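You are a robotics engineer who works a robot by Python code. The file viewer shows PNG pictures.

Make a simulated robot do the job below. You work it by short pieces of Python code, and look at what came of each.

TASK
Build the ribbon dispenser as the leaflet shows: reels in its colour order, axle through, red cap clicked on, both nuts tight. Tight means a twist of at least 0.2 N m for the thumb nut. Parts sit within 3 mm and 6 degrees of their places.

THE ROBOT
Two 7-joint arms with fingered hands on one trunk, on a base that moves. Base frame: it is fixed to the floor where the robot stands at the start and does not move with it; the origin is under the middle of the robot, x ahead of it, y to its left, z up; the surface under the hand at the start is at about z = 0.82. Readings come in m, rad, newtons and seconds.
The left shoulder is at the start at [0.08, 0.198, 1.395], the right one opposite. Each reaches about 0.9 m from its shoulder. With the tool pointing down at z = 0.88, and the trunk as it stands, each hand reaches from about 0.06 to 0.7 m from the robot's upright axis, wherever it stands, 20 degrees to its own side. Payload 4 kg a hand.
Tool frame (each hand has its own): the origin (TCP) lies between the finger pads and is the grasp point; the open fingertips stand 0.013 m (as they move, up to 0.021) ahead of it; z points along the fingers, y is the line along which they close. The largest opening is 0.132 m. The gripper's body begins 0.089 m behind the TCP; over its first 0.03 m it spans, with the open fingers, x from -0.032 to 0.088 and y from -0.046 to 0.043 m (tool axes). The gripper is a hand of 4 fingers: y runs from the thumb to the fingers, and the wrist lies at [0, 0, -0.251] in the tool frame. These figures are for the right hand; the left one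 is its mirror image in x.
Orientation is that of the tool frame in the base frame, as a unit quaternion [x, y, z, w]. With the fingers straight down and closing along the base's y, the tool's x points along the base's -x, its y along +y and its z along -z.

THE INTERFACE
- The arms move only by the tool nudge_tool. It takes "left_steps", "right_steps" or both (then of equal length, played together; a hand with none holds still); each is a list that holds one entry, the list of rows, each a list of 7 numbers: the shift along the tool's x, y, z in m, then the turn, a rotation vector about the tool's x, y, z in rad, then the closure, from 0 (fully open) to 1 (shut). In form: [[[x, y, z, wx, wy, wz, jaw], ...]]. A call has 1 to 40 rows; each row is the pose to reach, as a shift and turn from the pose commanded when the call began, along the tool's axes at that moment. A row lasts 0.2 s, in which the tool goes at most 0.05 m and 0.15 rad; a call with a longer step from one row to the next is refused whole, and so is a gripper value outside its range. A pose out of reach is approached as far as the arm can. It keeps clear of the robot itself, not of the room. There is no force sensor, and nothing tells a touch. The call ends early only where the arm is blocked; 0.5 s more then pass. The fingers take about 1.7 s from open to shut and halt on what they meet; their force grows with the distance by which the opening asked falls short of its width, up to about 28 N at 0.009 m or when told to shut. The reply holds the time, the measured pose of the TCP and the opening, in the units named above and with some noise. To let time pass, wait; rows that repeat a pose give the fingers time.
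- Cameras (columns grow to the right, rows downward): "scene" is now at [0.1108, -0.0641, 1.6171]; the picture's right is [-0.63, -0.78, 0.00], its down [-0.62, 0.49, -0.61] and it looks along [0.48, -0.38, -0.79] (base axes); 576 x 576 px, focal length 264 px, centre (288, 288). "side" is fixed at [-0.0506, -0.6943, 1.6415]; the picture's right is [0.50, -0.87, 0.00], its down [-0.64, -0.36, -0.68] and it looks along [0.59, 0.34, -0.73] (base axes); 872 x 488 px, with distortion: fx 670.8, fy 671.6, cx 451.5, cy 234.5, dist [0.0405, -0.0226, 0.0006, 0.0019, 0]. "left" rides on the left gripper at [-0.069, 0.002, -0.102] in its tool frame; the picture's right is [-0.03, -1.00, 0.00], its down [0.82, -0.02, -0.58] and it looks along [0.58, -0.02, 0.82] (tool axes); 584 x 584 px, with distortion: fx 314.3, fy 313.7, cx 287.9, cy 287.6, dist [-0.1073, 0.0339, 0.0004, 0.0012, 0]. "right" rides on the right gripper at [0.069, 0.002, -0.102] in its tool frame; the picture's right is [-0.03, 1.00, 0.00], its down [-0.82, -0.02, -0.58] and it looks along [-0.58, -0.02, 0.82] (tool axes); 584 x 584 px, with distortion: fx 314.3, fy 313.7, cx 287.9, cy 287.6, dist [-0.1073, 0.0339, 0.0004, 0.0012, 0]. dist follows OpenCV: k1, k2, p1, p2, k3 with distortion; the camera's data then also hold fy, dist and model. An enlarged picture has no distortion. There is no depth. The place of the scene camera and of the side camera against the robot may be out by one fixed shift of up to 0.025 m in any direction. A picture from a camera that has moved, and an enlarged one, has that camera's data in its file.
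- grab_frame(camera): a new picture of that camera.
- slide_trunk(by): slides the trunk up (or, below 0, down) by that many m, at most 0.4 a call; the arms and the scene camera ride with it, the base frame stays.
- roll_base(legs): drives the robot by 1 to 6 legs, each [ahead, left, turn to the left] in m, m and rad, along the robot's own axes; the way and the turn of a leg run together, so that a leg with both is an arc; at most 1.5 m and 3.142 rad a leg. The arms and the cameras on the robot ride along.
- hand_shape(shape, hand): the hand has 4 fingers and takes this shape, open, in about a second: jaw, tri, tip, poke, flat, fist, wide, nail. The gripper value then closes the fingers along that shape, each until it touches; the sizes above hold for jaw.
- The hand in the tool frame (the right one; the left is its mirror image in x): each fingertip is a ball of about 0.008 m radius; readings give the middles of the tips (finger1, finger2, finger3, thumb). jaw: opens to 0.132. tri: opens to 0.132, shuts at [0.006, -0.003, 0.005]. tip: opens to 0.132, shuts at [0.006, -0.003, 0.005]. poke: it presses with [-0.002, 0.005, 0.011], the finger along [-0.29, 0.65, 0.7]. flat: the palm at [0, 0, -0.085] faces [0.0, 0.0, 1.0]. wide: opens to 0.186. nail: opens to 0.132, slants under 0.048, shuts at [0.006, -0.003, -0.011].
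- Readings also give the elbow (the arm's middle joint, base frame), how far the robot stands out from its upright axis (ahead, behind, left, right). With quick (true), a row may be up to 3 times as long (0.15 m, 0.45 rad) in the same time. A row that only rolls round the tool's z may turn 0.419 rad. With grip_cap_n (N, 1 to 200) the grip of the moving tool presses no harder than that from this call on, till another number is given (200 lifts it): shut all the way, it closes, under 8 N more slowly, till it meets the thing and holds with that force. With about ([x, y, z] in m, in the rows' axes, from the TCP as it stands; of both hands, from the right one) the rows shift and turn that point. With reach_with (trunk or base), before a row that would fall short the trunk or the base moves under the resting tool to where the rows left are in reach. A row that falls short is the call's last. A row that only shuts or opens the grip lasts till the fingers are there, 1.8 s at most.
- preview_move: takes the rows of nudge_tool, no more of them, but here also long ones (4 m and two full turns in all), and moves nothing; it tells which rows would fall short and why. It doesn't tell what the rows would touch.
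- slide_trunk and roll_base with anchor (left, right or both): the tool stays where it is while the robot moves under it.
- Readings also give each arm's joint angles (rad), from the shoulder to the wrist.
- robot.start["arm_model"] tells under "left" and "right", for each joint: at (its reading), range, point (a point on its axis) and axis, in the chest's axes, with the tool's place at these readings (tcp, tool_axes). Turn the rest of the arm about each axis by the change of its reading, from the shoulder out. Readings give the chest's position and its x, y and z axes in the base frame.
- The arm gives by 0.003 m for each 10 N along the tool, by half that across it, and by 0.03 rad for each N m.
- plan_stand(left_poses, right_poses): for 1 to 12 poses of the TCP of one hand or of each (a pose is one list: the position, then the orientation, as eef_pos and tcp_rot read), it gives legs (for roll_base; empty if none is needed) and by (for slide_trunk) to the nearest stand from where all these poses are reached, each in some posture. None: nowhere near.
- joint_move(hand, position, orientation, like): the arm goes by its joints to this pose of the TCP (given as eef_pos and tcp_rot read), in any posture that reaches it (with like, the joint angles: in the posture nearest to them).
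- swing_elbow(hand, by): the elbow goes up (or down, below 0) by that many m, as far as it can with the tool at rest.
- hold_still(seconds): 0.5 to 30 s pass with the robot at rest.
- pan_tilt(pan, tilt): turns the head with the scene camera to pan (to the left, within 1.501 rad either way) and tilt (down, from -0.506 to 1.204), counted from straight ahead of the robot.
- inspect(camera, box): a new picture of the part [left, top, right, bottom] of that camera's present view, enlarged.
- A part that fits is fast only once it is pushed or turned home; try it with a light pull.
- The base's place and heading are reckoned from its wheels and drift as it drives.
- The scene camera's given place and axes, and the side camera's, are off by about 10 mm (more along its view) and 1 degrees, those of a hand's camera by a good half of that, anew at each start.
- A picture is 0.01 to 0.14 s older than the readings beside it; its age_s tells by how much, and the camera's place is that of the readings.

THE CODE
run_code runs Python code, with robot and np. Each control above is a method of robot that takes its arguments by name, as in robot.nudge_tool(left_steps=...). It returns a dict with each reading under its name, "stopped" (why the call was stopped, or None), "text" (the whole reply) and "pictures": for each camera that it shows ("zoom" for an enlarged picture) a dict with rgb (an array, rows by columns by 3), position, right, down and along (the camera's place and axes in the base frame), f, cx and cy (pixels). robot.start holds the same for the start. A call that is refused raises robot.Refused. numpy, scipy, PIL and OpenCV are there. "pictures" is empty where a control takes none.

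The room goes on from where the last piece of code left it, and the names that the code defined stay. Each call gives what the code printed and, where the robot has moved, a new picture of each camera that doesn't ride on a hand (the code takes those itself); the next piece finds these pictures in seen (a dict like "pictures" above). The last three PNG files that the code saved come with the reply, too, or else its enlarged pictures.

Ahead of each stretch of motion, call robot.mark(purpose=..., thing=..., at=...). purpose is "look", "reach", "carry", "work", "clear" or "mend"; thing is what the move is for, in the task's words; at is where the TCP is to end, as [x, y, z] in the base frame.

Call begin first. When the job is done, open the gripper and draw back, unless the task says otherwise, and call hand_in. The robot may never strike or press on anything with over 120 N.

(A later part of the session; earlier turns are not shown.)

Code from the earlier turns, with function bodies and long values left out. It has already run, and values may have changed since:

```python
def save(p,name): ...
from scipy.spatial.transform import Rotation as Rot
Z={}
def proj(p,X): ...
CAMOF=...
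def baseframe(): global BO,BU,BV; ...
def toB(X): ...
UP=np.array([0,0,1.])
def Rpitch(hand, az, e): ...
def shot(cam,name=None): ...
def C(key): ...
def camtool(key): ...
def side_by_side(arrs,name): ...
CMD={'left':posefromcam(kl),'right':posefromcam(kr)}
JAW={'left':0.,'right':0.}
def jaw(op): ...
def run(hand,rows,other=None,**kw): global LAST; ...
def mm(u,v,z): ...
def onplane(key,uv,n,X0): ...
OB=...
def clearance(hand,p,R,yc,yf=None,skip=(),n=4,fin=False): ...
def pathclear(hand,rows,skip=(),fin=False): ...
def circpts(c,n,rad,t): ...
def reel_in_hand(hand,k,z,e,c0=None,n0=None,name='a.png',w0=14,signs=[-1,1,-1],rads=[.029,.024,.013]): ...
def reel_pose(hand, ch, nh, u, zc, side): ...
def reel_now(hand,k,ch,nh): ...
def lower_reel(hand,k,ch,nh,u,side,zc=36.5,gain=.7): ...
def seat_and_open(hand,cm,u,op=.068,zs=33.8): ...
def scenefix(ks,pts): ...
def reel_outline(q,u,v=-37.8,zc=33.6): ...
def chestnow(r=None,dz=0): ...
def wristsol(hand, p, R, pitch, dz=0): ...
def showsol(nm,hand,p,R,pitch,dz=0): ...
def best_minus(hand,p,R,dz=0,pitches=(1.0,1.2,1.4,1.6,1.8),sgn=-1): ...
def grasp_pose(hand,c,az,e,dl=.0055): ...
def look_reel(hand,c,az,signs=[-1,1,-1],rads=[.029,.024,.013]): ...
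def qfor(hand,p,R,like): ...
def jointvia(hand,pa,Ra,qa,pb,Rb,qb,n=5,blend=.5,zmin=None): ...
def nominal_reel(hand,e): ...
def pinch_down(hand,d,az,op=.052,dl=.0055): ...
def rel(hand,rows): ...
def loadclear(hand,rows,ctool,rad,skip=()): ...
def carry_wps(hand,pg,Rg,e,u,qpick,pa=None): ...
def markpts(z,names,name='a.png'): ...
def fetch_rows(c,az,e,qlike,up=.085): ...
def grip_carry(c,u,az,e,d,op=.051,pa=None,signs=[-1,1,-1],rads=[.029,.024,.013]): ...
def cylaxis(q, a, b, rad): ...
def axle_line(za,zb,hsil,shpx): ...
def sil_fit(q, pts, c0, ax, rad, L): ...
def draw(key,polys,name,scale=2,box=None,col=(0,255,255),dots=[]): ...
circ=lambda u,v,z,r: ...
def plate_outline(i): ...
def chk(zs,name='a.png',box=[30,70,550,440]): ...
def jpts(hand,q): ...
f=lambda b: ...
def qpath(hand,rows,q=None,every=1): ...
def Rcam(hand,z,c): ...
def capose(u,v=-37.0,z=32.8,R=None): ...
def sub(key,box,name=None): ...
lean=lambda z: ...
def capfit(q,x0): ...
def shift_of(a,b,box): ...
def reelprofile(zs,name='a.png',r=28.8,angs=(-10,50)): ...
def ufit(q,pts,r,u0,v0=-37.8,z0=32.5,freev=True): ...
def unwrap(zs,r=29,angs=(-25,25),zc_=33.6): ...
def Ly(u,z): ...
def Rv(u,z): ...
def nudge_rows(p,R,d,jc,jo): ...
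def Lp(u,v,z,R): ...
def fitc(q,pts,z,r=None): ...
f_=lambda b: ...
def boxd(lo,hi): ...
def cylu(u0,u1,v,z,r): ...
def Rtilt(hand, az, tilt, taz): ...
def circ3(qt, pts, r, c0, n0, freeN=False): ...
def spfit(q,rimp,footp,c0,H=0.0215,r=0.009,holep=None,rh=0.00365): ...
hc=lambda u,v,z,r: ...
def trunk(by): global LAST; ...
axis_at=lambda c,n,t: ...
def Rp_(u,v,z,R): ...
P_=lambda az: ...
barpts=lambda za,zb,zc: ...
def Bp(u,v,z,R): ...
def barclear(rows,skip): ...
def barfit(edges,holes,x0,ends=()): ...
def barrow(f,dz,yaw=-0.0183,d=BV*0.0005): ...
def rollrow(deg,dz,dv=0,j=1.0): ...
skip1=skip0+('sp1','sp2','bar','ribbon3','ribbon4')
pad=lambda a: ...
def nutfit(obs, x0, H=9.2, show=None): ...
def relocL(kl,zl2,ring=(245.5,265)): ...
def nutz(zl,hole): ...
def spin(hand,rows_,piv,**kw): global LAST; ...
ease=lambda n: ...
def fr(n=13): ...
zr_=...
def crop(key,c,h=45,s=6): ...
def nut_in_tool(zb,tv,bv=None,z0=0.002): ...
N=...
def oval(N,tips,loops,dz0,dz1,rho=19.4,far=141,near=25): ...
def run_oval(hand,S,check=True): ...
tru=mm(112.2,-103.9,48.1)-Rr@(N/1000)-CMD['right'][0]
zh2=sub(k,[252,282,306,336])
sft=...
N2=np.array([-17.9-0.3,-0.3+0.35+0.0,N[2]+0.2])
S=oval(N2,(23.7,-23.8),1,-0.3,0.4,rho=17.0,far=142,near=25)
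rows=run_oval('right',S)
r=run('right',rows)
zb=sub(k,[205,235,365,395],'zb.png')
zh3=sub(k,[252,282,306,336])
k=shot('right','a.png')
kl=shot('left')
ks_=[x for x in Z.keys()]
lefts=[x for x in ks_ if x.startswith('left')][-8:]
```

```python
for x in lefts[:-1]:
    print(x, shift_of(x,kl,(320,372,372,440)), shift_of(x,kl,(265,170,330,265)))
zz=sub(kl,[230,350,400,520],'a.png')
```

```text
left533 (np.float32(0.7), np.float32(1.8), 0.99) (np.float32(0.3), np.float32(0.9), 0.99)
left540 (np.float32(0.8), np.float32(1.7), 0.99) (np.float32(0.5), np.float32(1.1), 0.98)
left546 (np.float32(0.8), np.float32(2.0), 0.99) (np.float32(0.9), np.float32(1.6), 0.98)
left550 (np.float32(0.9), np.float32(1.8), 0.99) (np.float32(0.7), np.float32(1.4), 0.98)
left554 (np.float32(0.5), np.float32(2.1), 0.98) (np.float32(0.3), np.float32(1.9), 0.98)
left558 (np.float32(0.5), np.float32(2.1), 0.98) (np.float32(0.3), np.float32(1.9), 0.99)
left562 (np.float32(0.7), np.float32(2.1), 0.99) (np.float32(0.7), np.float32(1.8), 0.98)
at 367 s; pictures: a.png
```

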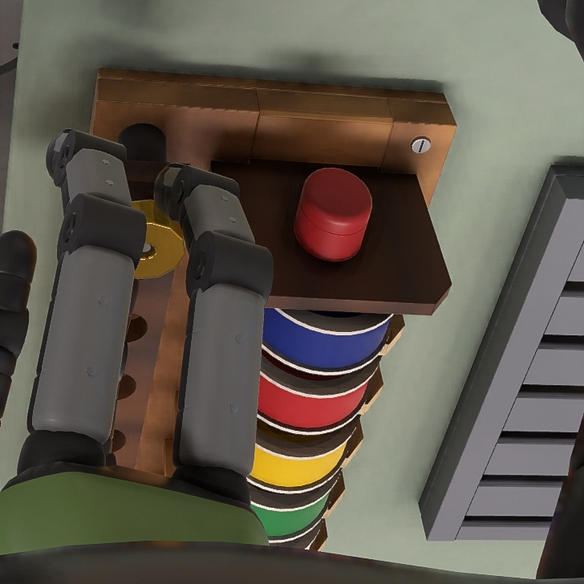

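```python
print(tru, skip1)
S=oval((-18.6,-0.6),(24.1,-23.4),2,0.3,1.0,rho=15.8)
print(np.round(S,1))
```

```text
[-0.0009 -0.0008  0.0032] ('blue', 'red', 'yellow', 'green', 'white', 'purple', 'axle', 'cap', 'sp1', 'sp2', 'bar', 'ribbon3', 'ribbon4')
[[ -1.3  -8.3   0.3]
 [ -6.6 -10.1   0.3]
 [-10.9 -12.6   0.3]
 [-18.8 -10.    0.4]
 [-18.8   8.1   0.4]
 [-11.2  10.3   0.4]
 [ -5.1   7.6   0.4]
 [  1.5   7.2   0.5]
 [  7.7   9.4   0.5]
 [ 12.4  14.    0.5]
 [ 21.1  12.7   0.5]
 [ 21.1  -0.9   0.5]
 [ 21.1 -14.6   0.6]
 [ 12.7 -15.3   0.6]
 [  7.4 -11.2   0.6]
 [  1.2  -9.    0.6]
 [ -5.3  -9.6   0.7]
 [-10.9 -12.6   0.7]
 [-18.8 -10.    0.7]
 [-18.8   8.1   0.7]
 [-11.2  10.3   0.8]
 [ -5.1   7.6   0.8]
 [  1.5   7.2   0.8]
 [  7.7   9.4   0.8]
 [ 12.4  14.    0.8]
 [ 21.1  12.7   0.9]
 [ 21.1  -0.9   0.9]
 [ 21.1 -14.6   0.9]
 [ 12.7 -15.3   0.9]
 [  7.4 -11.2   1. ]
 [  1.5  -8.8   1. ]
 [ -0.7  -1.    1. ]]
at 367 s; pictures: none, as the robot has not moved
```

```python
rows=run_oval('right',S)
print(pathclear('right',[(p+tru,R,j) for p,R,j in rows],skip=skip1+('nut1','nut2')))
z0_=sub(k,[252,282,306,336])
robot.mark(purpose='work',thing='thumb nut',at=[float(x) for x in rows[-1][0]])
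r=run('right',rows)
print(r['right_fingertips'])
k=shot('right'); zh1=sub(k,[205,235,365,395],'a.png'); z1_=sub(k,[252,282,306,336])
side_by_side([z0_,z1_],'b.png') if True else None
```

```text
[(3.4, 30, 'baron', 'fingerFar'), (3.4, 31, 'baron', 'fingerFar')]
t=373.6 right stop=None B=[ 118.  -120.4   47.3] err(uvz)=[ 0.1 -0.7  3.1] rot=[ 2. -0. -3.] gap=0.0305 q=[-0.934, 0.279, 0.817, 0.459, 0.606, -1.887, 0.681]
[[0.0182, 0.0233, 0.0049], [-0.0176, 0.0232, 0.005], [-0.0174, -0.0239, 0.0054], [0.018, -0.0238, 0.0058]]
Traceback (most recent call last):
  File "code268", line 9, in <module>
    side_by_side([z0_,z1_],'b.png') if True else None
    ~~~~~~~~~~~~^^^^^^^^^^^^^^^^^^^
  File "code22", line 27, in side_by_side
    h=max(a.shape[0] for a in arrs); Image.fromarray(np.hstack([np.pad(a,((0,h-a.shape[0]),(0,0),(0,0))) for a in arrs])).save(name)
  File "code22", line 27, in <genexpr>
    h=max(a.shape[0] for a in arrs); Image.fromarray(np.hstack([np.pad(a,((0,h-a.shape[0]),(0,0),(0,0))) for a in arrs])).save(name)
          ^^^^^^^
AttributeError: 'str' object has no attribute 'shape'
at 374 s; pictures: scene, side, a.png
```

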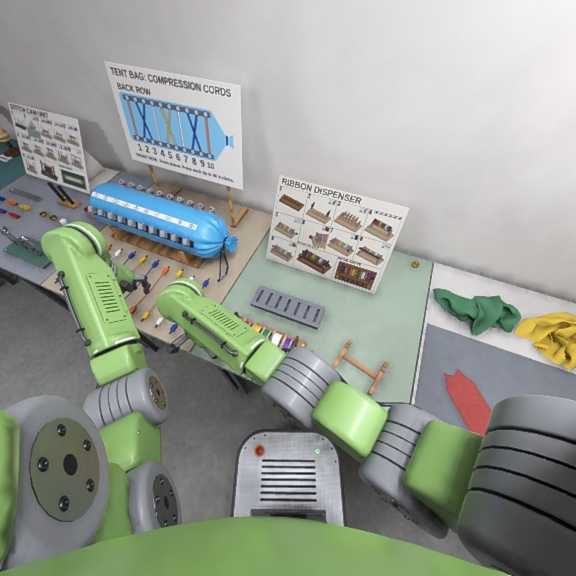

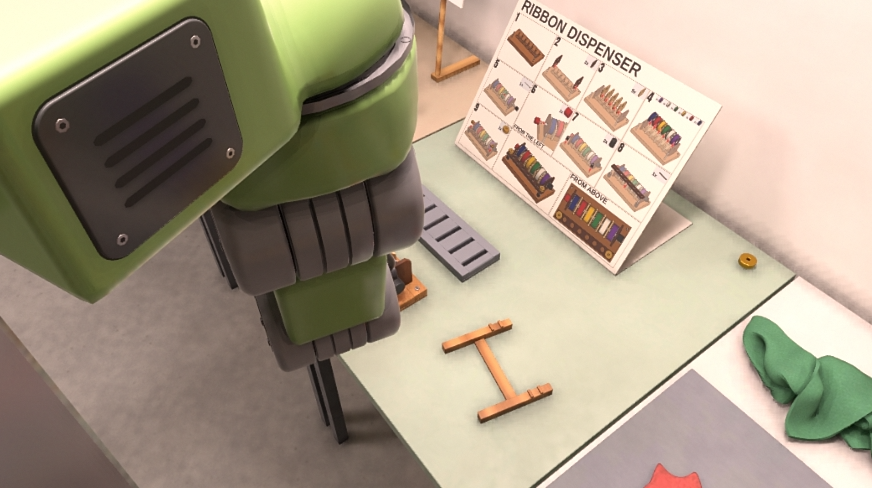

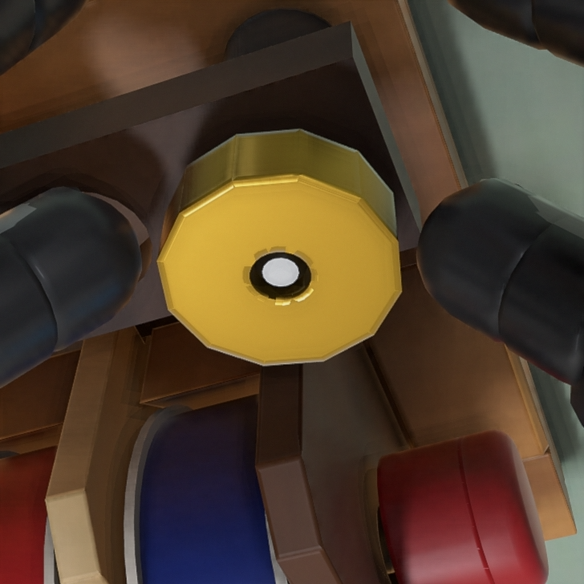

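```python
side_by_side([Z[z0_]['rgb'],Z[z1_]['rgb']],'b.png')
```

```text
at 374 s; pictures: b.png
```

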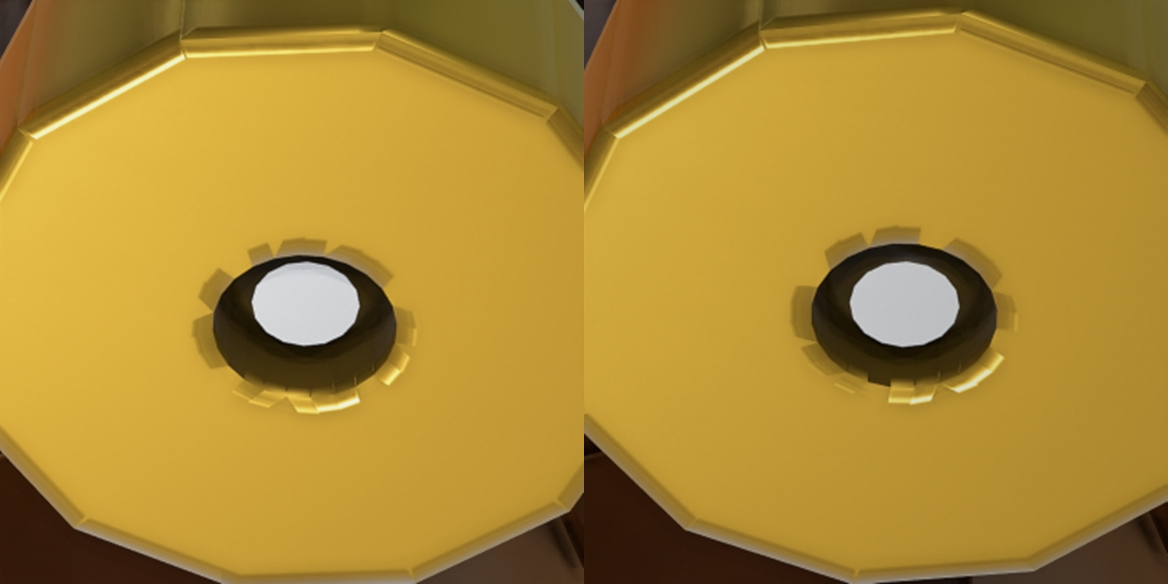

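```python
S=oval((-17.9,0.2),(23.6,-23.6),5,0.0,1.0,rho=15.0,near=18)
rows=run_oval('right',S); print(len(rows))
print(pathclear('right',[(p+tru,R,j) for p,R,j in rows],skip=skip1+('nut1','nut2','baron')))
robot.mark(purpose='work',thing='thumb nut',at=[float(x) for x in rows[-1][0]])
r=run('right',rows)
print(r['right_fingertips'])
k=shot('right'); zh1=sub(k,[205,235,365,395],'a.png'); z0_=z1_; z1_=sub(k,[252,282,306,336])
side_by_side([Z[z0_]['rgb'],Z[z1_]['rgb']],'b.png')
```

```text
77
[(2.8, 14, 'stud1', 'fingerFar'), (2.8, 29, 'stud1', 'fingerFar')]
t=382.0 right stop=None B=[ 135.4 -126.9   46.6] err(uvz)=[-2.8  0.2  2.9] rot=[ 4. -2. -3.] gap=0.0321 q=[-0.956, 0.393, 0.75, 0.363, 0.574, -1.822, 0.674]
t=390.0 right stop=None B=[ 116.3 -121.    46.1] err(uvz)=[-1.8 -1.4  2.9] rot=[ 2.  2. -3.] gap=0.0313 q=[-0.934, 0.272, 0.86, 0.401, 0.592, -1.857, 0.667]
[[0.0182, 0.0233, 0.0049], [-0.0179, 0.0229, 0.0051], [-0.0181, -0.0247, 0.0053], [0.018, -0.0238, 0.0058]]
at 390 s; pictures: scene, side, a.png, b.png
```

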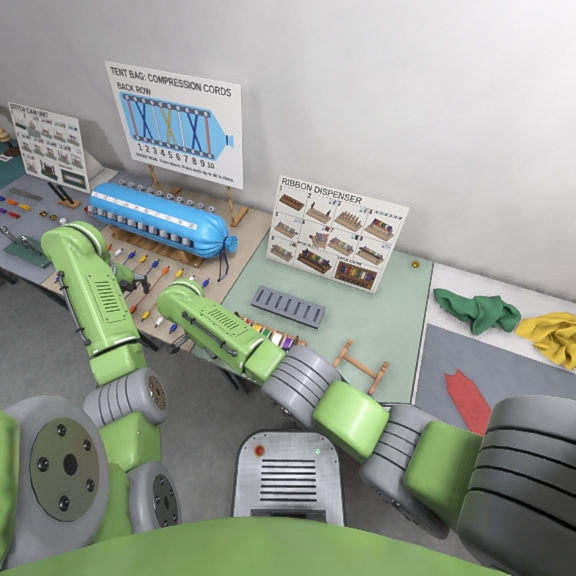

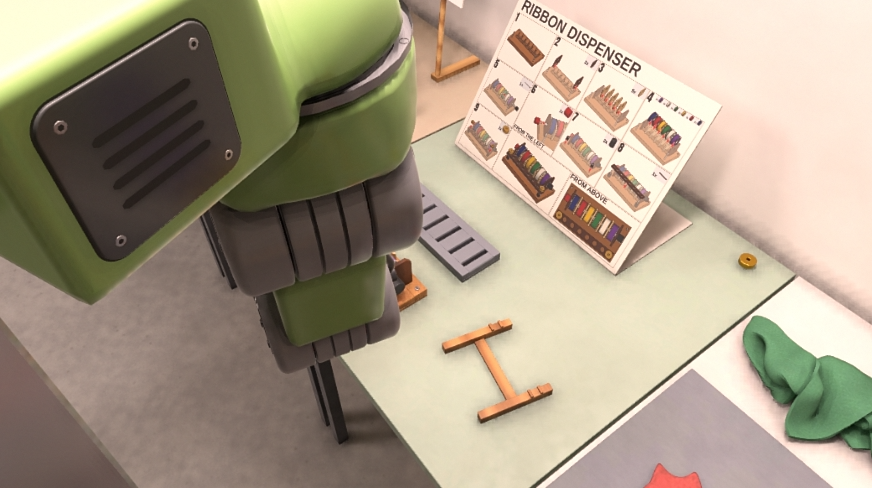

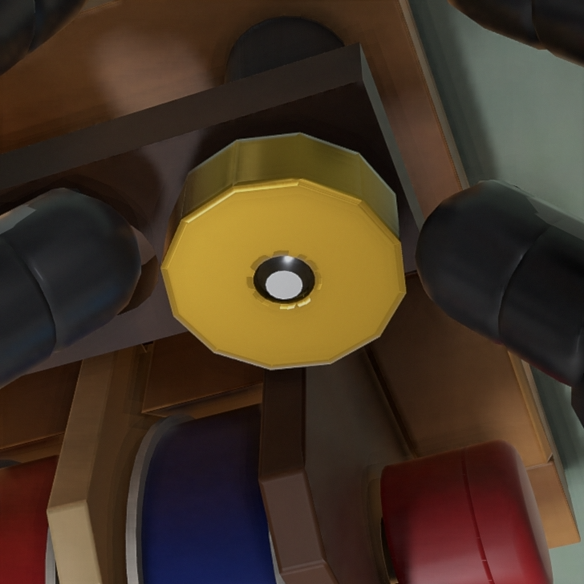

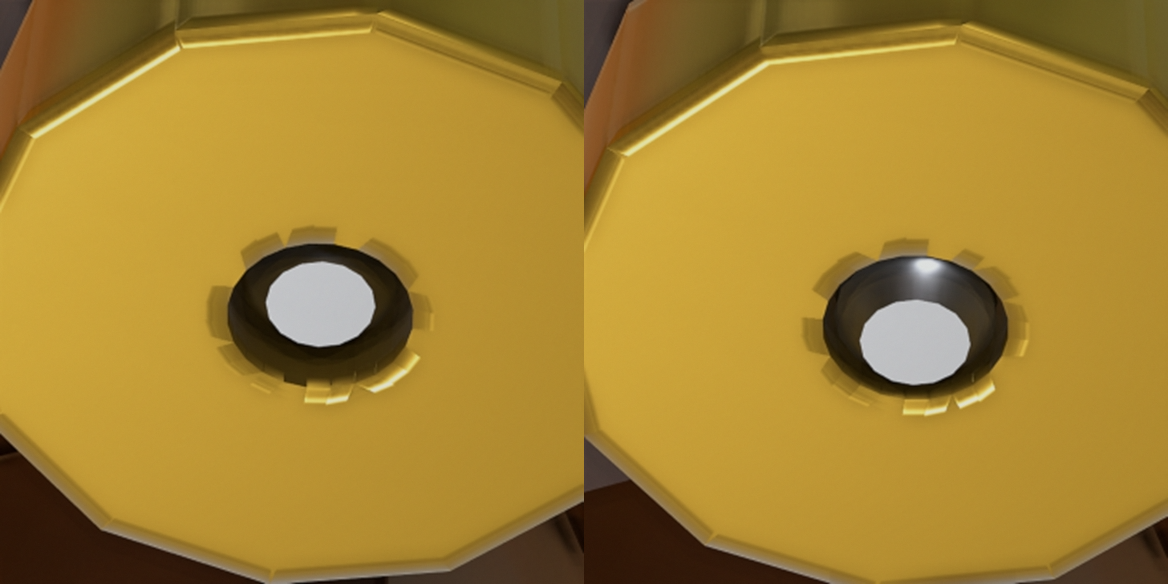

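```python
S=oval((-17.9,0.1),(23.4,-23.9),10,0.0,1.2,rho=15.0,near=18)
rows=run_oval('right',S); print(len(rows))
robot.mark(purpose='work',thing='thumb nut',at=[float(x) for x in rows[-1][0]])
r=run('right',rows)
print(r['right_fingertips'], r['chest position'])
k=shot('right'); zh1=sub(k,[205,235,365,395],'a.png'); z0_=z1_; z1_=sub(k,[252,282,306,336])
side_by_side([Z[z0_]['rgb'],Z[z1_]['rgb']],'b.png')
```

```text
152
t=398.5 right stop=None B=[ 135.7 -128.    45.6] err(uvz)=[-2.9 -1.   2.7] rot=[-0. -6. -3.] gap=0.0321 q=[-0.956, 0.4, 0.771, 0.326, 0.567, -1.813, 0.67]
t=407.1 right stop=None B=[ 120.3 -100.5   46.6] err(uvz)=[-1. -1.  4.] rot=[ 4. -0. -1.] gap=0.0315 q=[-0.897, 0.33, 0.841, 0.342, 0.578, -1.827, 0.616]
t=415.7 right stop=None B=[ 111.5 -133.8   43.9] err(uvz)=[ 1.5 -1.9  1.6] rot=[6. 4. 3.] gap=0.0316 q=[-0.955, 0.202, 0.955, 0.379, 0.595, -1.855, 0.681]
t=422.6 right stop=None B=[ 119.8 -128.8   45.8] err(uvz)=[ 1.4 -9.4  3.8] rot=[ 14.   5. -18.] gap=0.0323 q=[-0.935, 0.272, 0.895, 0.356, 0.6, -1.841, 0.675]
[[0.0182, 0.0233, 0.0049], [-0.0176, 0.0231, 0.005], [-0.0183, -0.0297, 0.0059], [0.018, -0.0238, 0.0058]] [0.0671, -0.2899, 1.3787]
at 423 s; pictures: scene, side, a.png, b.png
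```

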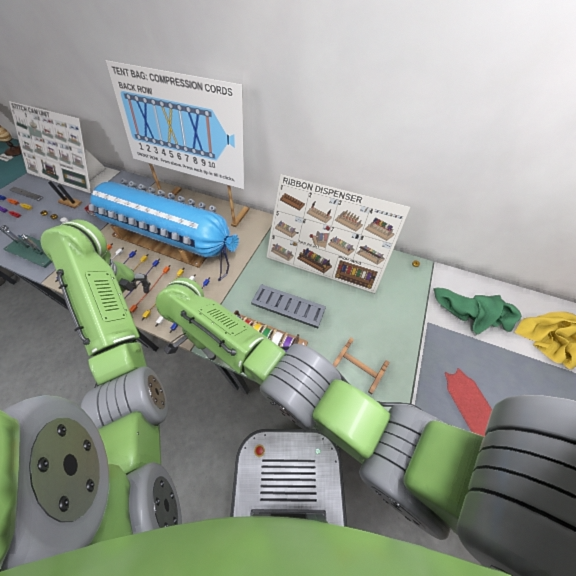

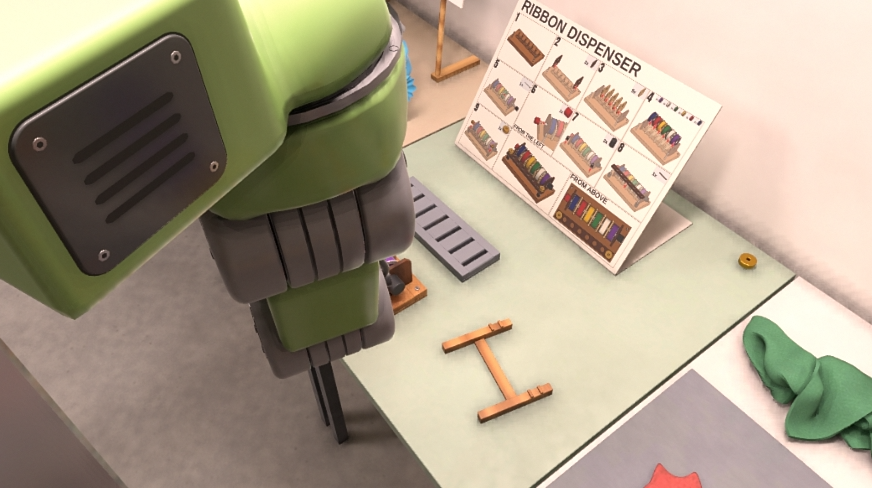

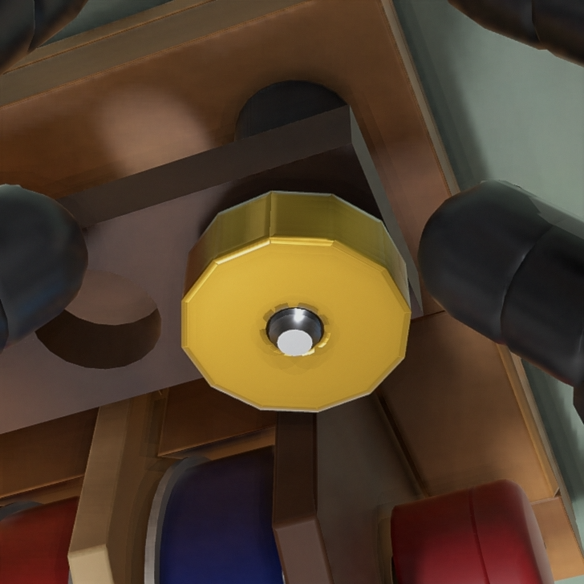

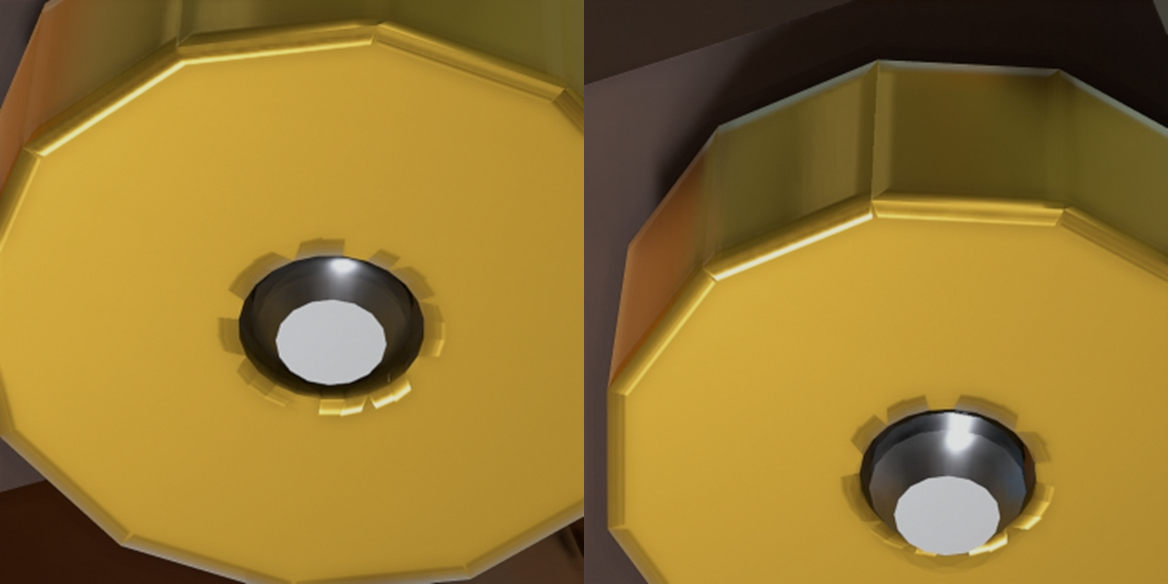

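```python
save(Z[k],'a.png')
kl=shot('left'); zl0=sub(kl,[215,365,325,475],'b.png')
print(r['text'])
n_,ph=nut_in_tool(zh1,[(269,238),(333,240),(385,267),(410,316),(401,366),(364,402),(309,412),(256,409),(208,376),(181,322),(186,283),(215,259)][:2]+[(385,267),(410,316),(181,322),(215,259)],[(270,192),(335,195)])
```

```text
time: 422.6
left_eef_pos: [0.534, 0.1279, 0.9964]
left_tcp_rot: [-0.6, 0.796, 0.021, 0.079]
left_finger_gap: 0.0695
left_shape: jaw
left_fingertips: [[-0.0182, 0.0434, 0.0047], [0.0167, 0.0431, 0.005], [0.0179, -0.0438, 0.0055], [-0.0181, -0.0432, 0.0048]]
left_joint angles: [0.485, -0.26, 1.218, 1.044, 2.194, 2.349, -1.66]
left_elbow: [0.2545, -0.045, 1.1485]
right_eef_pos: [0.4526, -0.0706, 0.8839]
right_tcp_rot: [0.359, 0.933, 0.003, -0.007]
right_finger_gap: 0.0323
right_shape: jaw
right_fingertips: [[0.0182, 0.0233, 0.0049], [-0.0176, 0.0231, 0.005], [-0.0183, -0.0297, 0.0059], [0.018, -0.0238, 0.0058]]
right_joint angles: [-0.935, 0.272, 0.895, 0.356, 0.6, -1.841, 0.675]
right_elbow: [0.2746, -0.3229, 1.1885]
right joints allow a turn about the tool's z of: [2.443, -3.665]
trunk travel left (down, up): [-0.794, 0.046]
robot x, y, heading: [0.069, -0.2962, 0.001]
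stands out: [0.536, 0.275, 0.501, 0.288]
chest position: [0.0671, -0.2899, 1.3787]
chest axes: [[1.0, -0.004, 0.0013], [0.004, 1.0, -0.0035], [-0.0013, 0.0035, 1.0]]
head pan, tilt: [0.002, 0.998]
nut in tool [-29.48   0.69] top z 5.74 phase 23.4 res 13.5
at 423 s; pictures: a.png, b.png
```

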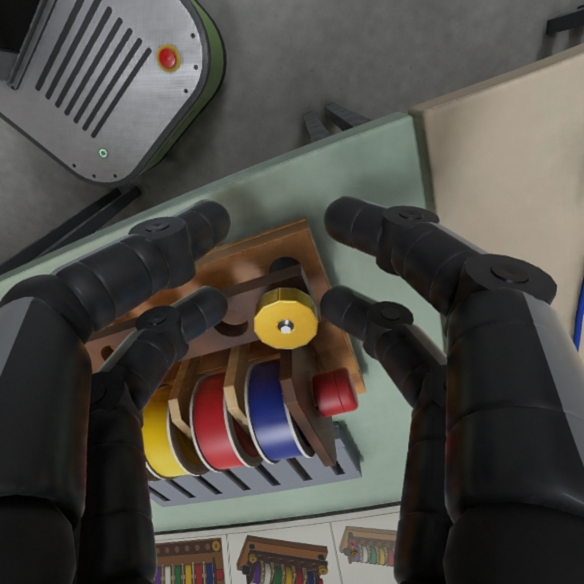

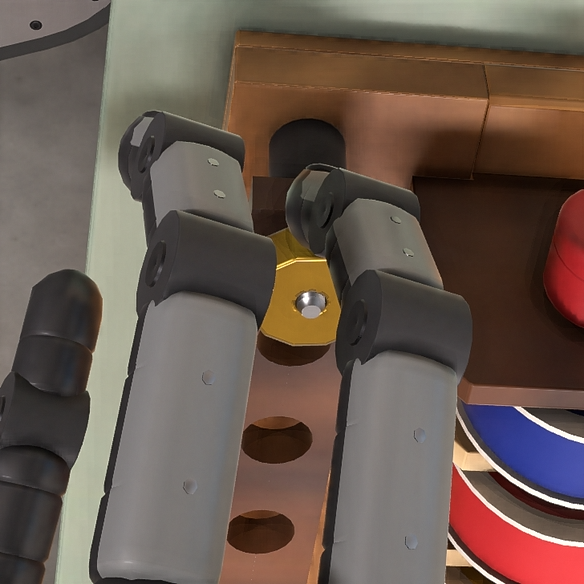

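```python
zb=sub(k,[240,272,330,362],'a.png')
```

```text
at 423 s; pictures: a.png
```

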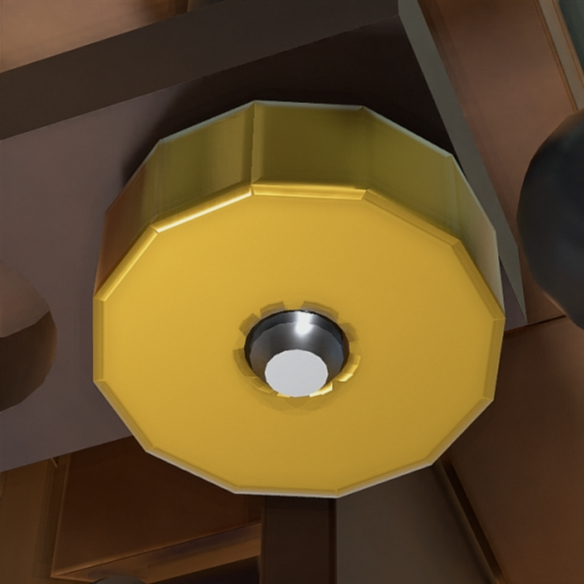

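```python
n_,ph=nut_in_tool(zb,[(251,182),(366,189),(460,238),(505,316),(495,399),(432,465),(336,498),(234,493),(146,452),(94,380),(94,296),(153,223)],[(254,100),(364,106),(452,154),(160,140)])
p_true=np.array(r['right_eef_pos']); R_true=Rot.from_quat(r['right_tcp_rot']).as_matrix()
print('nut top from readings',toB(p_true+R_true@n_/1000)*1000)
for t in r['right_fingertips']: print(np.round(toB(p_true+R_true@np.array(t))*1000,1))
print(toB(CMD['right'][0])*1000)
```

```text
nut in tool [-26.42   1.37] top z 1.31 phase 20.1 res 3.9
nut top from readings [ 112.4947 -103.4529   44.1049]
[ 147.8 -138.5   41.2]
[ 135.9 -104.7   40.6]
[  85.8 -121.3   39.6]
[ 103.2 -153.7   40.3]
[ 118.417  -119.4743   42.0413]
at 423 s; pictures: none, as the robot has not moved
```

```python
zc=sub(k,[150,250,330,430],'a.png')
zd=sub(k,[170,265,250,345],'b.png')
ks=shot('scene'); ze=sub(ks,[120,250,330,400],'c.png')
print(clearance('right',p_true,R_true,23.5,skip=('nut1','nut2','sp1','sp2','bar','cap','axle','blue','red','yellow','green','white','purple'),n=6))
print(list(OB.keys()))
```

```text
[(1.7, 'baron', 'fingerFar'), (12.5, 'stud1', 'fingerFar'), (32.0, 'base', 'fingerFar'), (32.4, 'plate1', 'fingerFar'), (43.2, 'plate2', 'fingerFar'), (44.6, 'reel1', 'fingerFar')]
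['table', 'base', 'rack', 'leaflet', 'leaffoot', 'plate1', 'plate2', 'plate3', 'plate4', 'plate5', 'plate6', 'plate7', 'wedge11', 'wedge1-1', 'wedge21', 'wedge2-1', 'wedge31', 'wedge3-1', 'wedge41', 'wedge4-1', 'wedge51', 'wedge5-1', 'wedge61', 'wedge6-1', 'stud1', 'stud-1', 'blue', 'red', 'yellow', 'green', 'white', 'purple', 'cap', 'nut1', 'nut2', 'sp1', 'sp2', 'bar', 'axle', 'stand', 'reel1', 'reel2', 'reel3', 'reel4', 'reel5', 'reel6', 'head', 'capon', 'ribbon3', 'ribbon4', 'baron']
at 423 s; pictures: a.png, b.png, c.png
```

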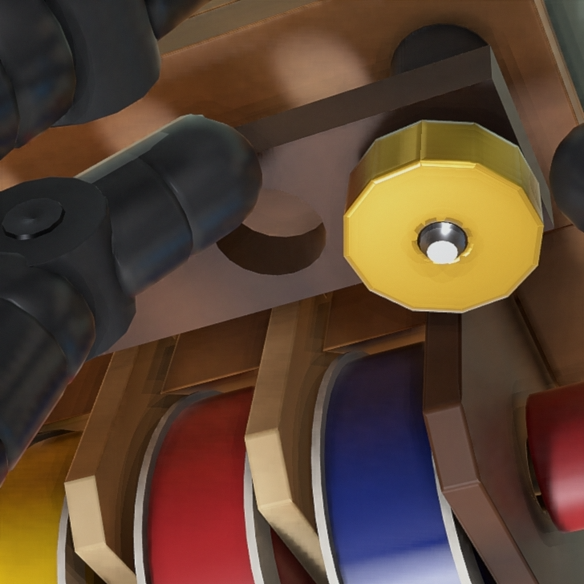

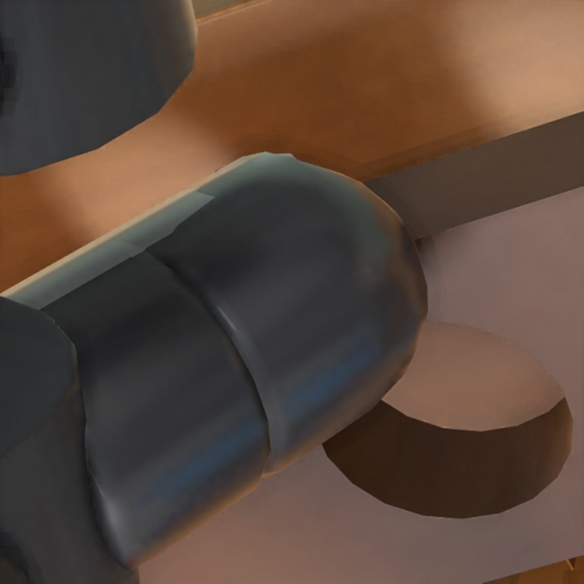

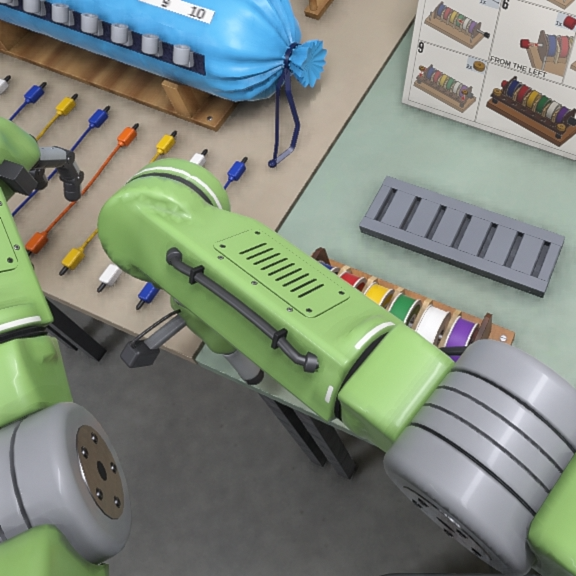

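```python
for nm,px in (('bot near',(490,47)),('top near',(492,83)),('top far',(543,231))):
    print(nm,np.round(toB(onplane(zc,px,BU,mm(125,0,0)))*1000,1))
for nm,px in (('top near edge a',(262,152)),('top near edge b',(400,111)),('bot near edge',(300,107))):
    print(nm,np.round(toB(onplane(zc,px,BV,mm(0,-117.9,0)))*1000,1))
for nm,px in (('top far edge',(200,329)),('top far edge',(320,295))):
    print(nm,np.round(toB(onplane(zc,px,BV,mm(0,-89.9,0)))*1000,1))
print('hole',np.round(toB(onplane(zc,(271,231),BV,mm(0,-103.9,0)))*1000,1))
print('tip',np.round(toB(onplane(zc,(442,251),UP,mm(0,0,46.2)))*1000,1))
qt=camtool(zd)
print([np.round(proj(qt,np.array(t)),0) for t in r['right_fingertips']], qt['f']*0.008/np.linalg.norm(qt['position']-np.array(r['right_fingertips'][2])))
```

```text
bot near [ 125.  -121.6   29. ]
top near [ 125.  -121.7   38.1]
top far [ 125.  -102.5   45.2]
top near edge a [  89.9 -117.9   30.9]
top near edge b [ 110.8 -117.9   31.6]
bot near edge [  94.5 -117.9   22. ]
top far edge [ 64.7 -89.9  30.9]
top far edge [ 85.8 -89.9  30.8]
hole [  84.2 -103.9   30.2]
tip [ 111.9 -104.6   46.2]
[array([1271., -315.]), array([1217.,  278.]), array([296., 297.]), array([ 287., -294.])] 134.38114006315251
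at 423 s; pictures: none, as the robot has not moved
```

```python
p0,R0=CMD['right']
pf=p0+UP*0.0035-BV*0.006
robot.mark(purpose='mend',thing='thumb nut',at=[float(x) for x in pf])
r=run('right',[(p0+UP*0.002-BV*0.005,R0,JAW['right']),(pf,R0,jaw(0.040))])
print(r['right_fingertips'], r['chest position'], r['chest axes'])
k=shot('right'); zh1=sub(k,[205,235,365,395],'a.png')
```

```text
t=424.1 right stop=None B=[ 117.9 -126.    48.7] err(uvz)=[-0.5 -0.5  3.2] rot=[ 4.  2. -3.] gap=0.0389 q=[-0.946, 0.26, 0.911, 0.361, 0.59, -1.854, 0.677]
[[0.0179, 0.0284, 0.005], [-0.018, 0.0279, 0.0056], [-0.0174, -0.0284, 0.0046], [0.0178, -0.0286, 0.0059]] [0.0727, -0.2924, 1.3804] [[1.0, -0.0046, -0.0021], [0.0046, 1.0, -0.0016], [0.0021, 0.0016, 1.0]]
at 424 s; pictures: scene, side, a.png
```

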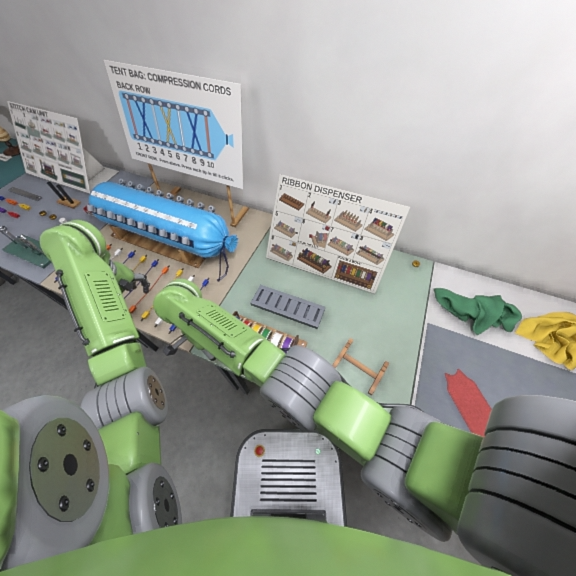

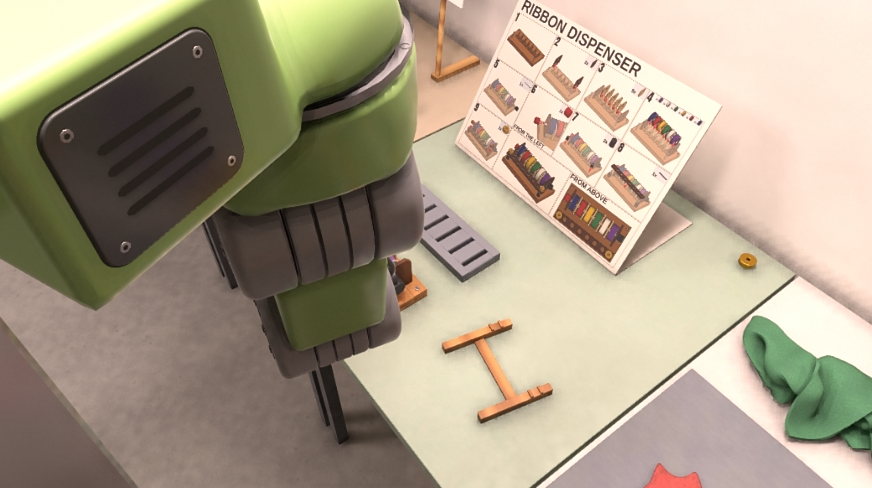

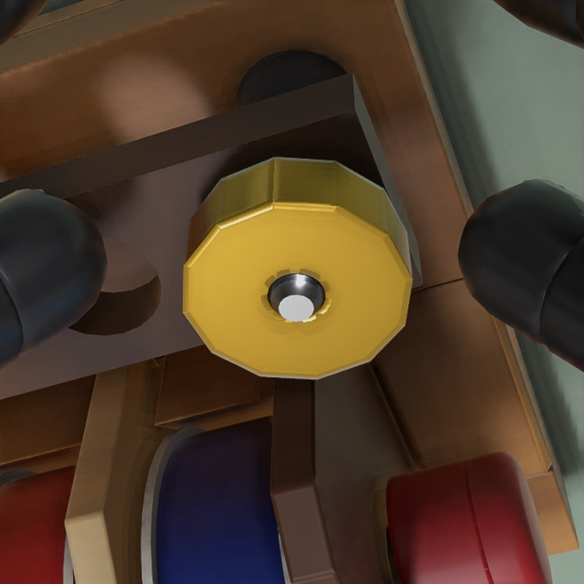

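```python
print(np.round(Rpitch('right',162,90)-CMD['right'][1],3)); print(fr(13), np.diff(np.r_[0,fr(13)]).max()*np.radians(103))
offS=np.array([-0.7,-0.6,3.1])
def spose(u,az,zball,off=None,du=0,dv=0):
    off=offS if off is None else off
    R=Rpitch('right',az,90)
    c=mm(u+du-off[0],-103.9+dv-off[1],zball-off[2])
    return c-R@np.array([-0.0179,0,0.0052]),R
def turn_rows(u,a0,a1,z0,z1,j,lift=0,n=None,**kw):
    n=n or int(np.ceil(abs(a1-a0)/103*13))
    while np.diff(np.r_[0,fr(n)]).max()*np.radians(abs(a1-a0))>0.149: n+=1
    return [spose(u,a0+(a1-a0)*f,z0+(z1-z0)*f+lift*np.sin(np.pi*f)**0.5 if f<1 else z1,**kw)+(j,) for f in fr(n)]
JO=jaw(0.041); JC=jaw(0.016)
t_=turn_rows(112.2,208,105,42,42,JO); print(len(t_))
tr=mm(*offS)-mm(0,0,0)
print(pathclear('right',[(p+tr,R,j) for p,R,j in t_],skip=skip1+('nut1','nut2','baron')))
print(robot.preview_move(right_steps=[rel('right',turn_rows(112.2,162,208,43.5,42,JO)+t_)])['text'])
```

```text
[[-0.  0.  0.]
 [ 0.  0.  0.]
 [ 0.  0.  0.]]
[0.0507 0.1324 0.2141 0.2958 0.3775 0.4592 0.5408 0.6225 0.7042 0.7859 0.8676 0.9493 1.    ] 0.14687002692435952
13
[(6.0, 12, 'plate1', 'fingerFar'), (8.5, 11, 'plate1', 'fingerFar')]
every row is in reach
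right fingertips at the last pose, as now bent (base frame): [[0.505, -0.056, 0.88], [0.5, -0.092, 0.88], [0.445, -0.084, 0.88], [0.45, -0.048, 0.879]]
at 424 s; pictures: scene, side
```

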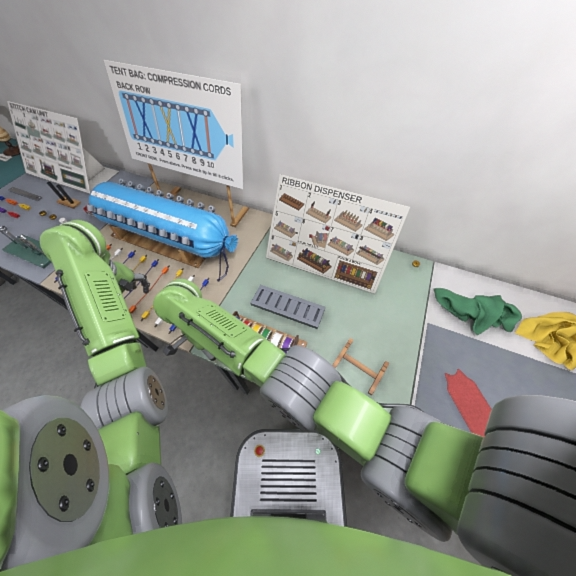

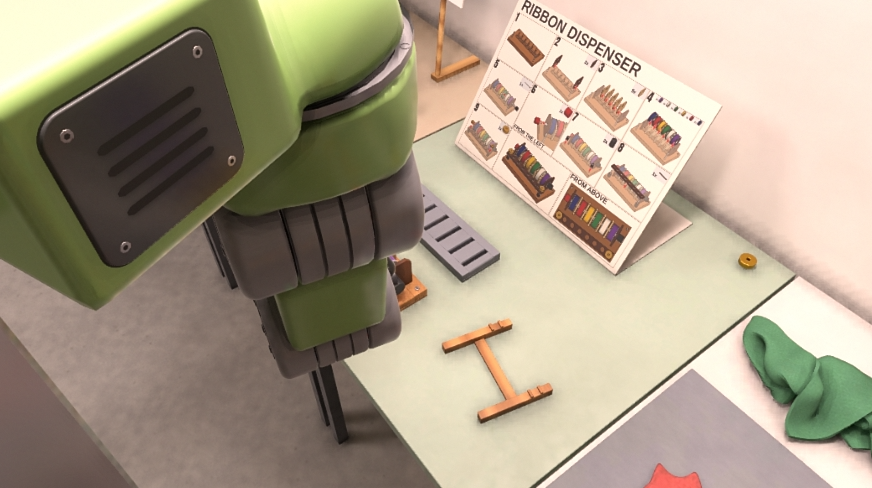

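```python
U1=112.2
def tipsB(r):
    p=np.array(r['right_eef_pos']); R=Rot.from_quat(r['right_tcp_rot']).as_matrix()
    return np.round([toB(p+R@np.array(t))*1000 for t in r['right_fingertips'][1:3]],1).tolist(), np.round(np.array(r['right_fingertips'][1:3])*1000,1).tolist()
rows=turn_rows(U1,162,208,43.7,42.0,JO)
robot.mark(purpose='work',thing='thumb nut',at=[float(x) for x in spose(U1,105,42)[0]])
rows+= [rows[-1][:2]+(JC,)]
r=run('right',rows,grip_cap_n=14); print(tipsB(r))
r=run('right',turn_rows(U1,208,105,42,42,JC)); print(tipsB(r))
k=shot('right'); zh1=sub(k,[205,235,365,395],'a.png'); z0_=z1_; z1_=sub(k,[252,282,306,336])
side_by_side([Z[z0_]['rgb'],Z[z1_]['rgb']],'b.png')
```

```text
t=427.4 right stop=None B=[ 102.7 -121.5   48.1] err(uvz)=[-1.8 -2.4  4. ] rot=[ 2.  4. -3.] gap=0.014 q=[-0.927, 0.192, 0.902, 0.487, 0.623, -1.918, -0.112]
([[127.3, -114.4, 42.6], [93.3, -96.5, 41.9]], [[-17.7, 18.4, 5.6], [-17.7, -20.0, 6.1]])
t=430.5 right stop=None B=[ 132.5 -109.7   48.9] err(uvz)=[ 2.3 -1.8  4.8] rot=[ 7.  4. -3.] gap=0.0153 q=[-0.918, 0.384, 0.908, 0.15, 0.536, -1.726, 1.587]
([[120.3, -86.9, 42.9], [111.4, -121.8, 42.5]], [[-17.7, 18.9, 5.8], [-17.3, -17.1, 6.4]])
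at 430 s; pictures: scene, side, a.png, b.png
```

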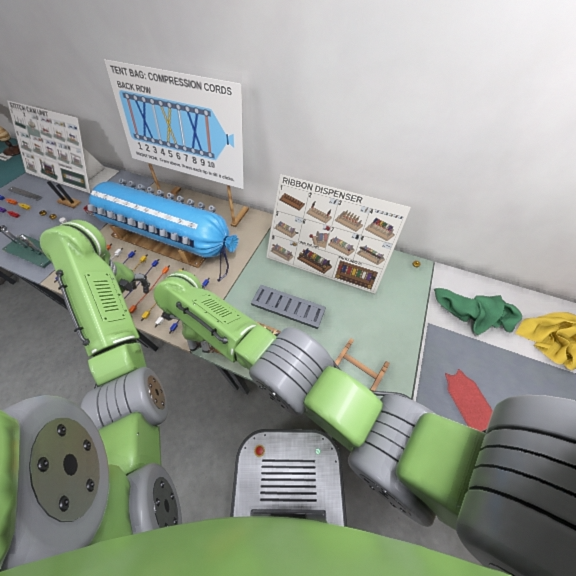

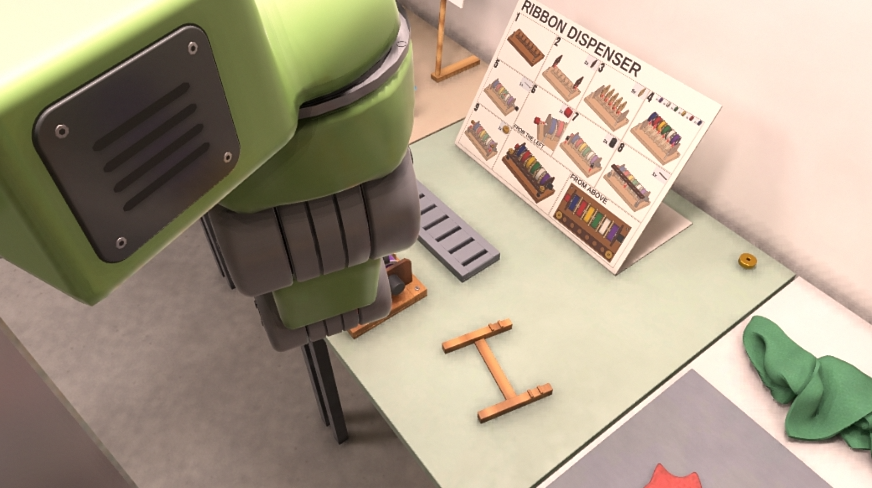

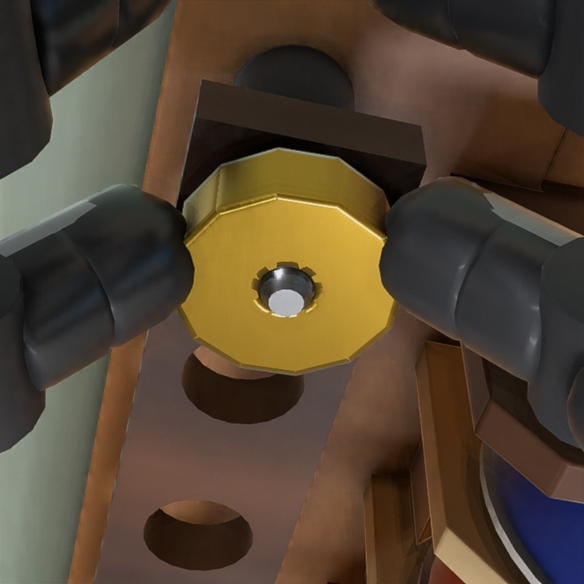

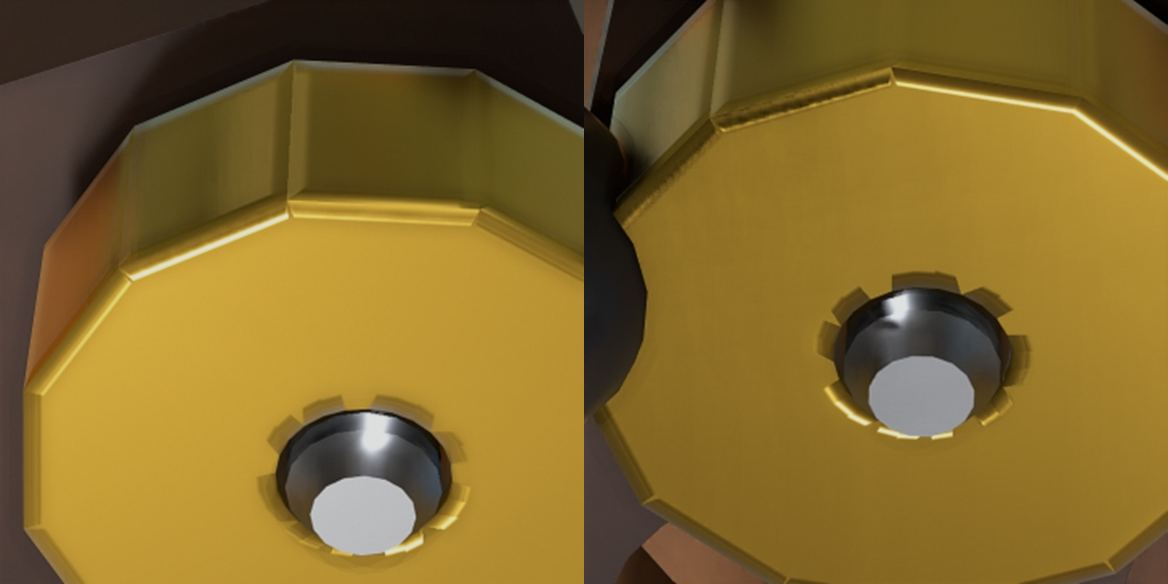

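```python
PIVX=[-0.0162]
def spose(u,az,zball,off=None,du=0,dv=0):
    off=offS if off is None else off
    R=Rpitch('right',az,90)
    c=mm(u+du-off[0],-103.9+dv-off[1],zball-off[2])
    return c-R@np.array([PIVX[0],0,0.0052]),R
def stroke(u,a0,a1,z,cur=None,jc=None,verbose=True,**kw):
    jc=JC if jc is None else jc; cur=a1 if cur is None else cur
    rows=[CMD['right']+(JO,)]+turn_rows(u,cur,a0,z+1.0,z,JO,lift=2.5)
    rows+=[rows[-1][:2]+(jc,)]+turn_rows(u,a0,a1,z,z,jc)
    r=run('right',rows,**kw)
    if verbose: print('   ',tipsB(r))
    return r
robot.mark(purpose='work',thing='thumb nut',at=[float(x) for x in spose(U1,105,41.2)[0]])
for i in range(3):
    r=stroke(U1,208,105,41.2)
    if r['stopped']: break
k=shot('right'); zh1=sub(k,[205,235,365,395],'a.png'); z0_=z1_; z1_=sub(k,[252,282,306,336])
side_by_side([Z[z0_]['rgb'],Z[z1_]['rgb']],'b.png')
```

```text
t=438.8 right stop=None B=[ 126.2 -107.4   45.3] err(uvz)=[-2.3  0.1  2. ] rot=[ 4. -0. -4.] gap=0.0188 q=[-0.916, 0.361, 0.934, 0.148, 0.532, -1.735, 1.587]
    ([[113.1, -85.9, 41.0], [104.4, -119.3, 41.5]], [[-18.2, 17.5, 4.2], [-18.1, -17.0, 3.9]])
t=446.9 right stop=None B=[ 126. -108.   46.] err(uvz)=[-2.6 -0.5  2.7] rot=[6. 1. 1.] gap=0.0202 q=[-0.915, 0.356, 0.92, 0.183, 0.548, -1.758, 1.593]
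    ([[113.7, -84.7, 41.2], [104.1, -119.7, 42.2]], [[-17.9, 19.3, 4.7], [-18.1, -17.0, 3.9]])
t=455.0 right stop=None B=[ 125.6 -107.2   46.7] err(uvz)=[-2.9  0.3  3.4] rot=[6. 1. 0.] gap=0.0194 q=[-0.915, 0.361, 0.925, 0.166, 0.541, -1.745, 1.59]
    ([[113.2, -85.5, 42.1], [103.8, -119.0, 42.9]], [[-17.7, 17.8, 4.5], [-18.1, -17.0, 3.9]])
at 455 s; pictures: scene, side, a.png, b.png
```

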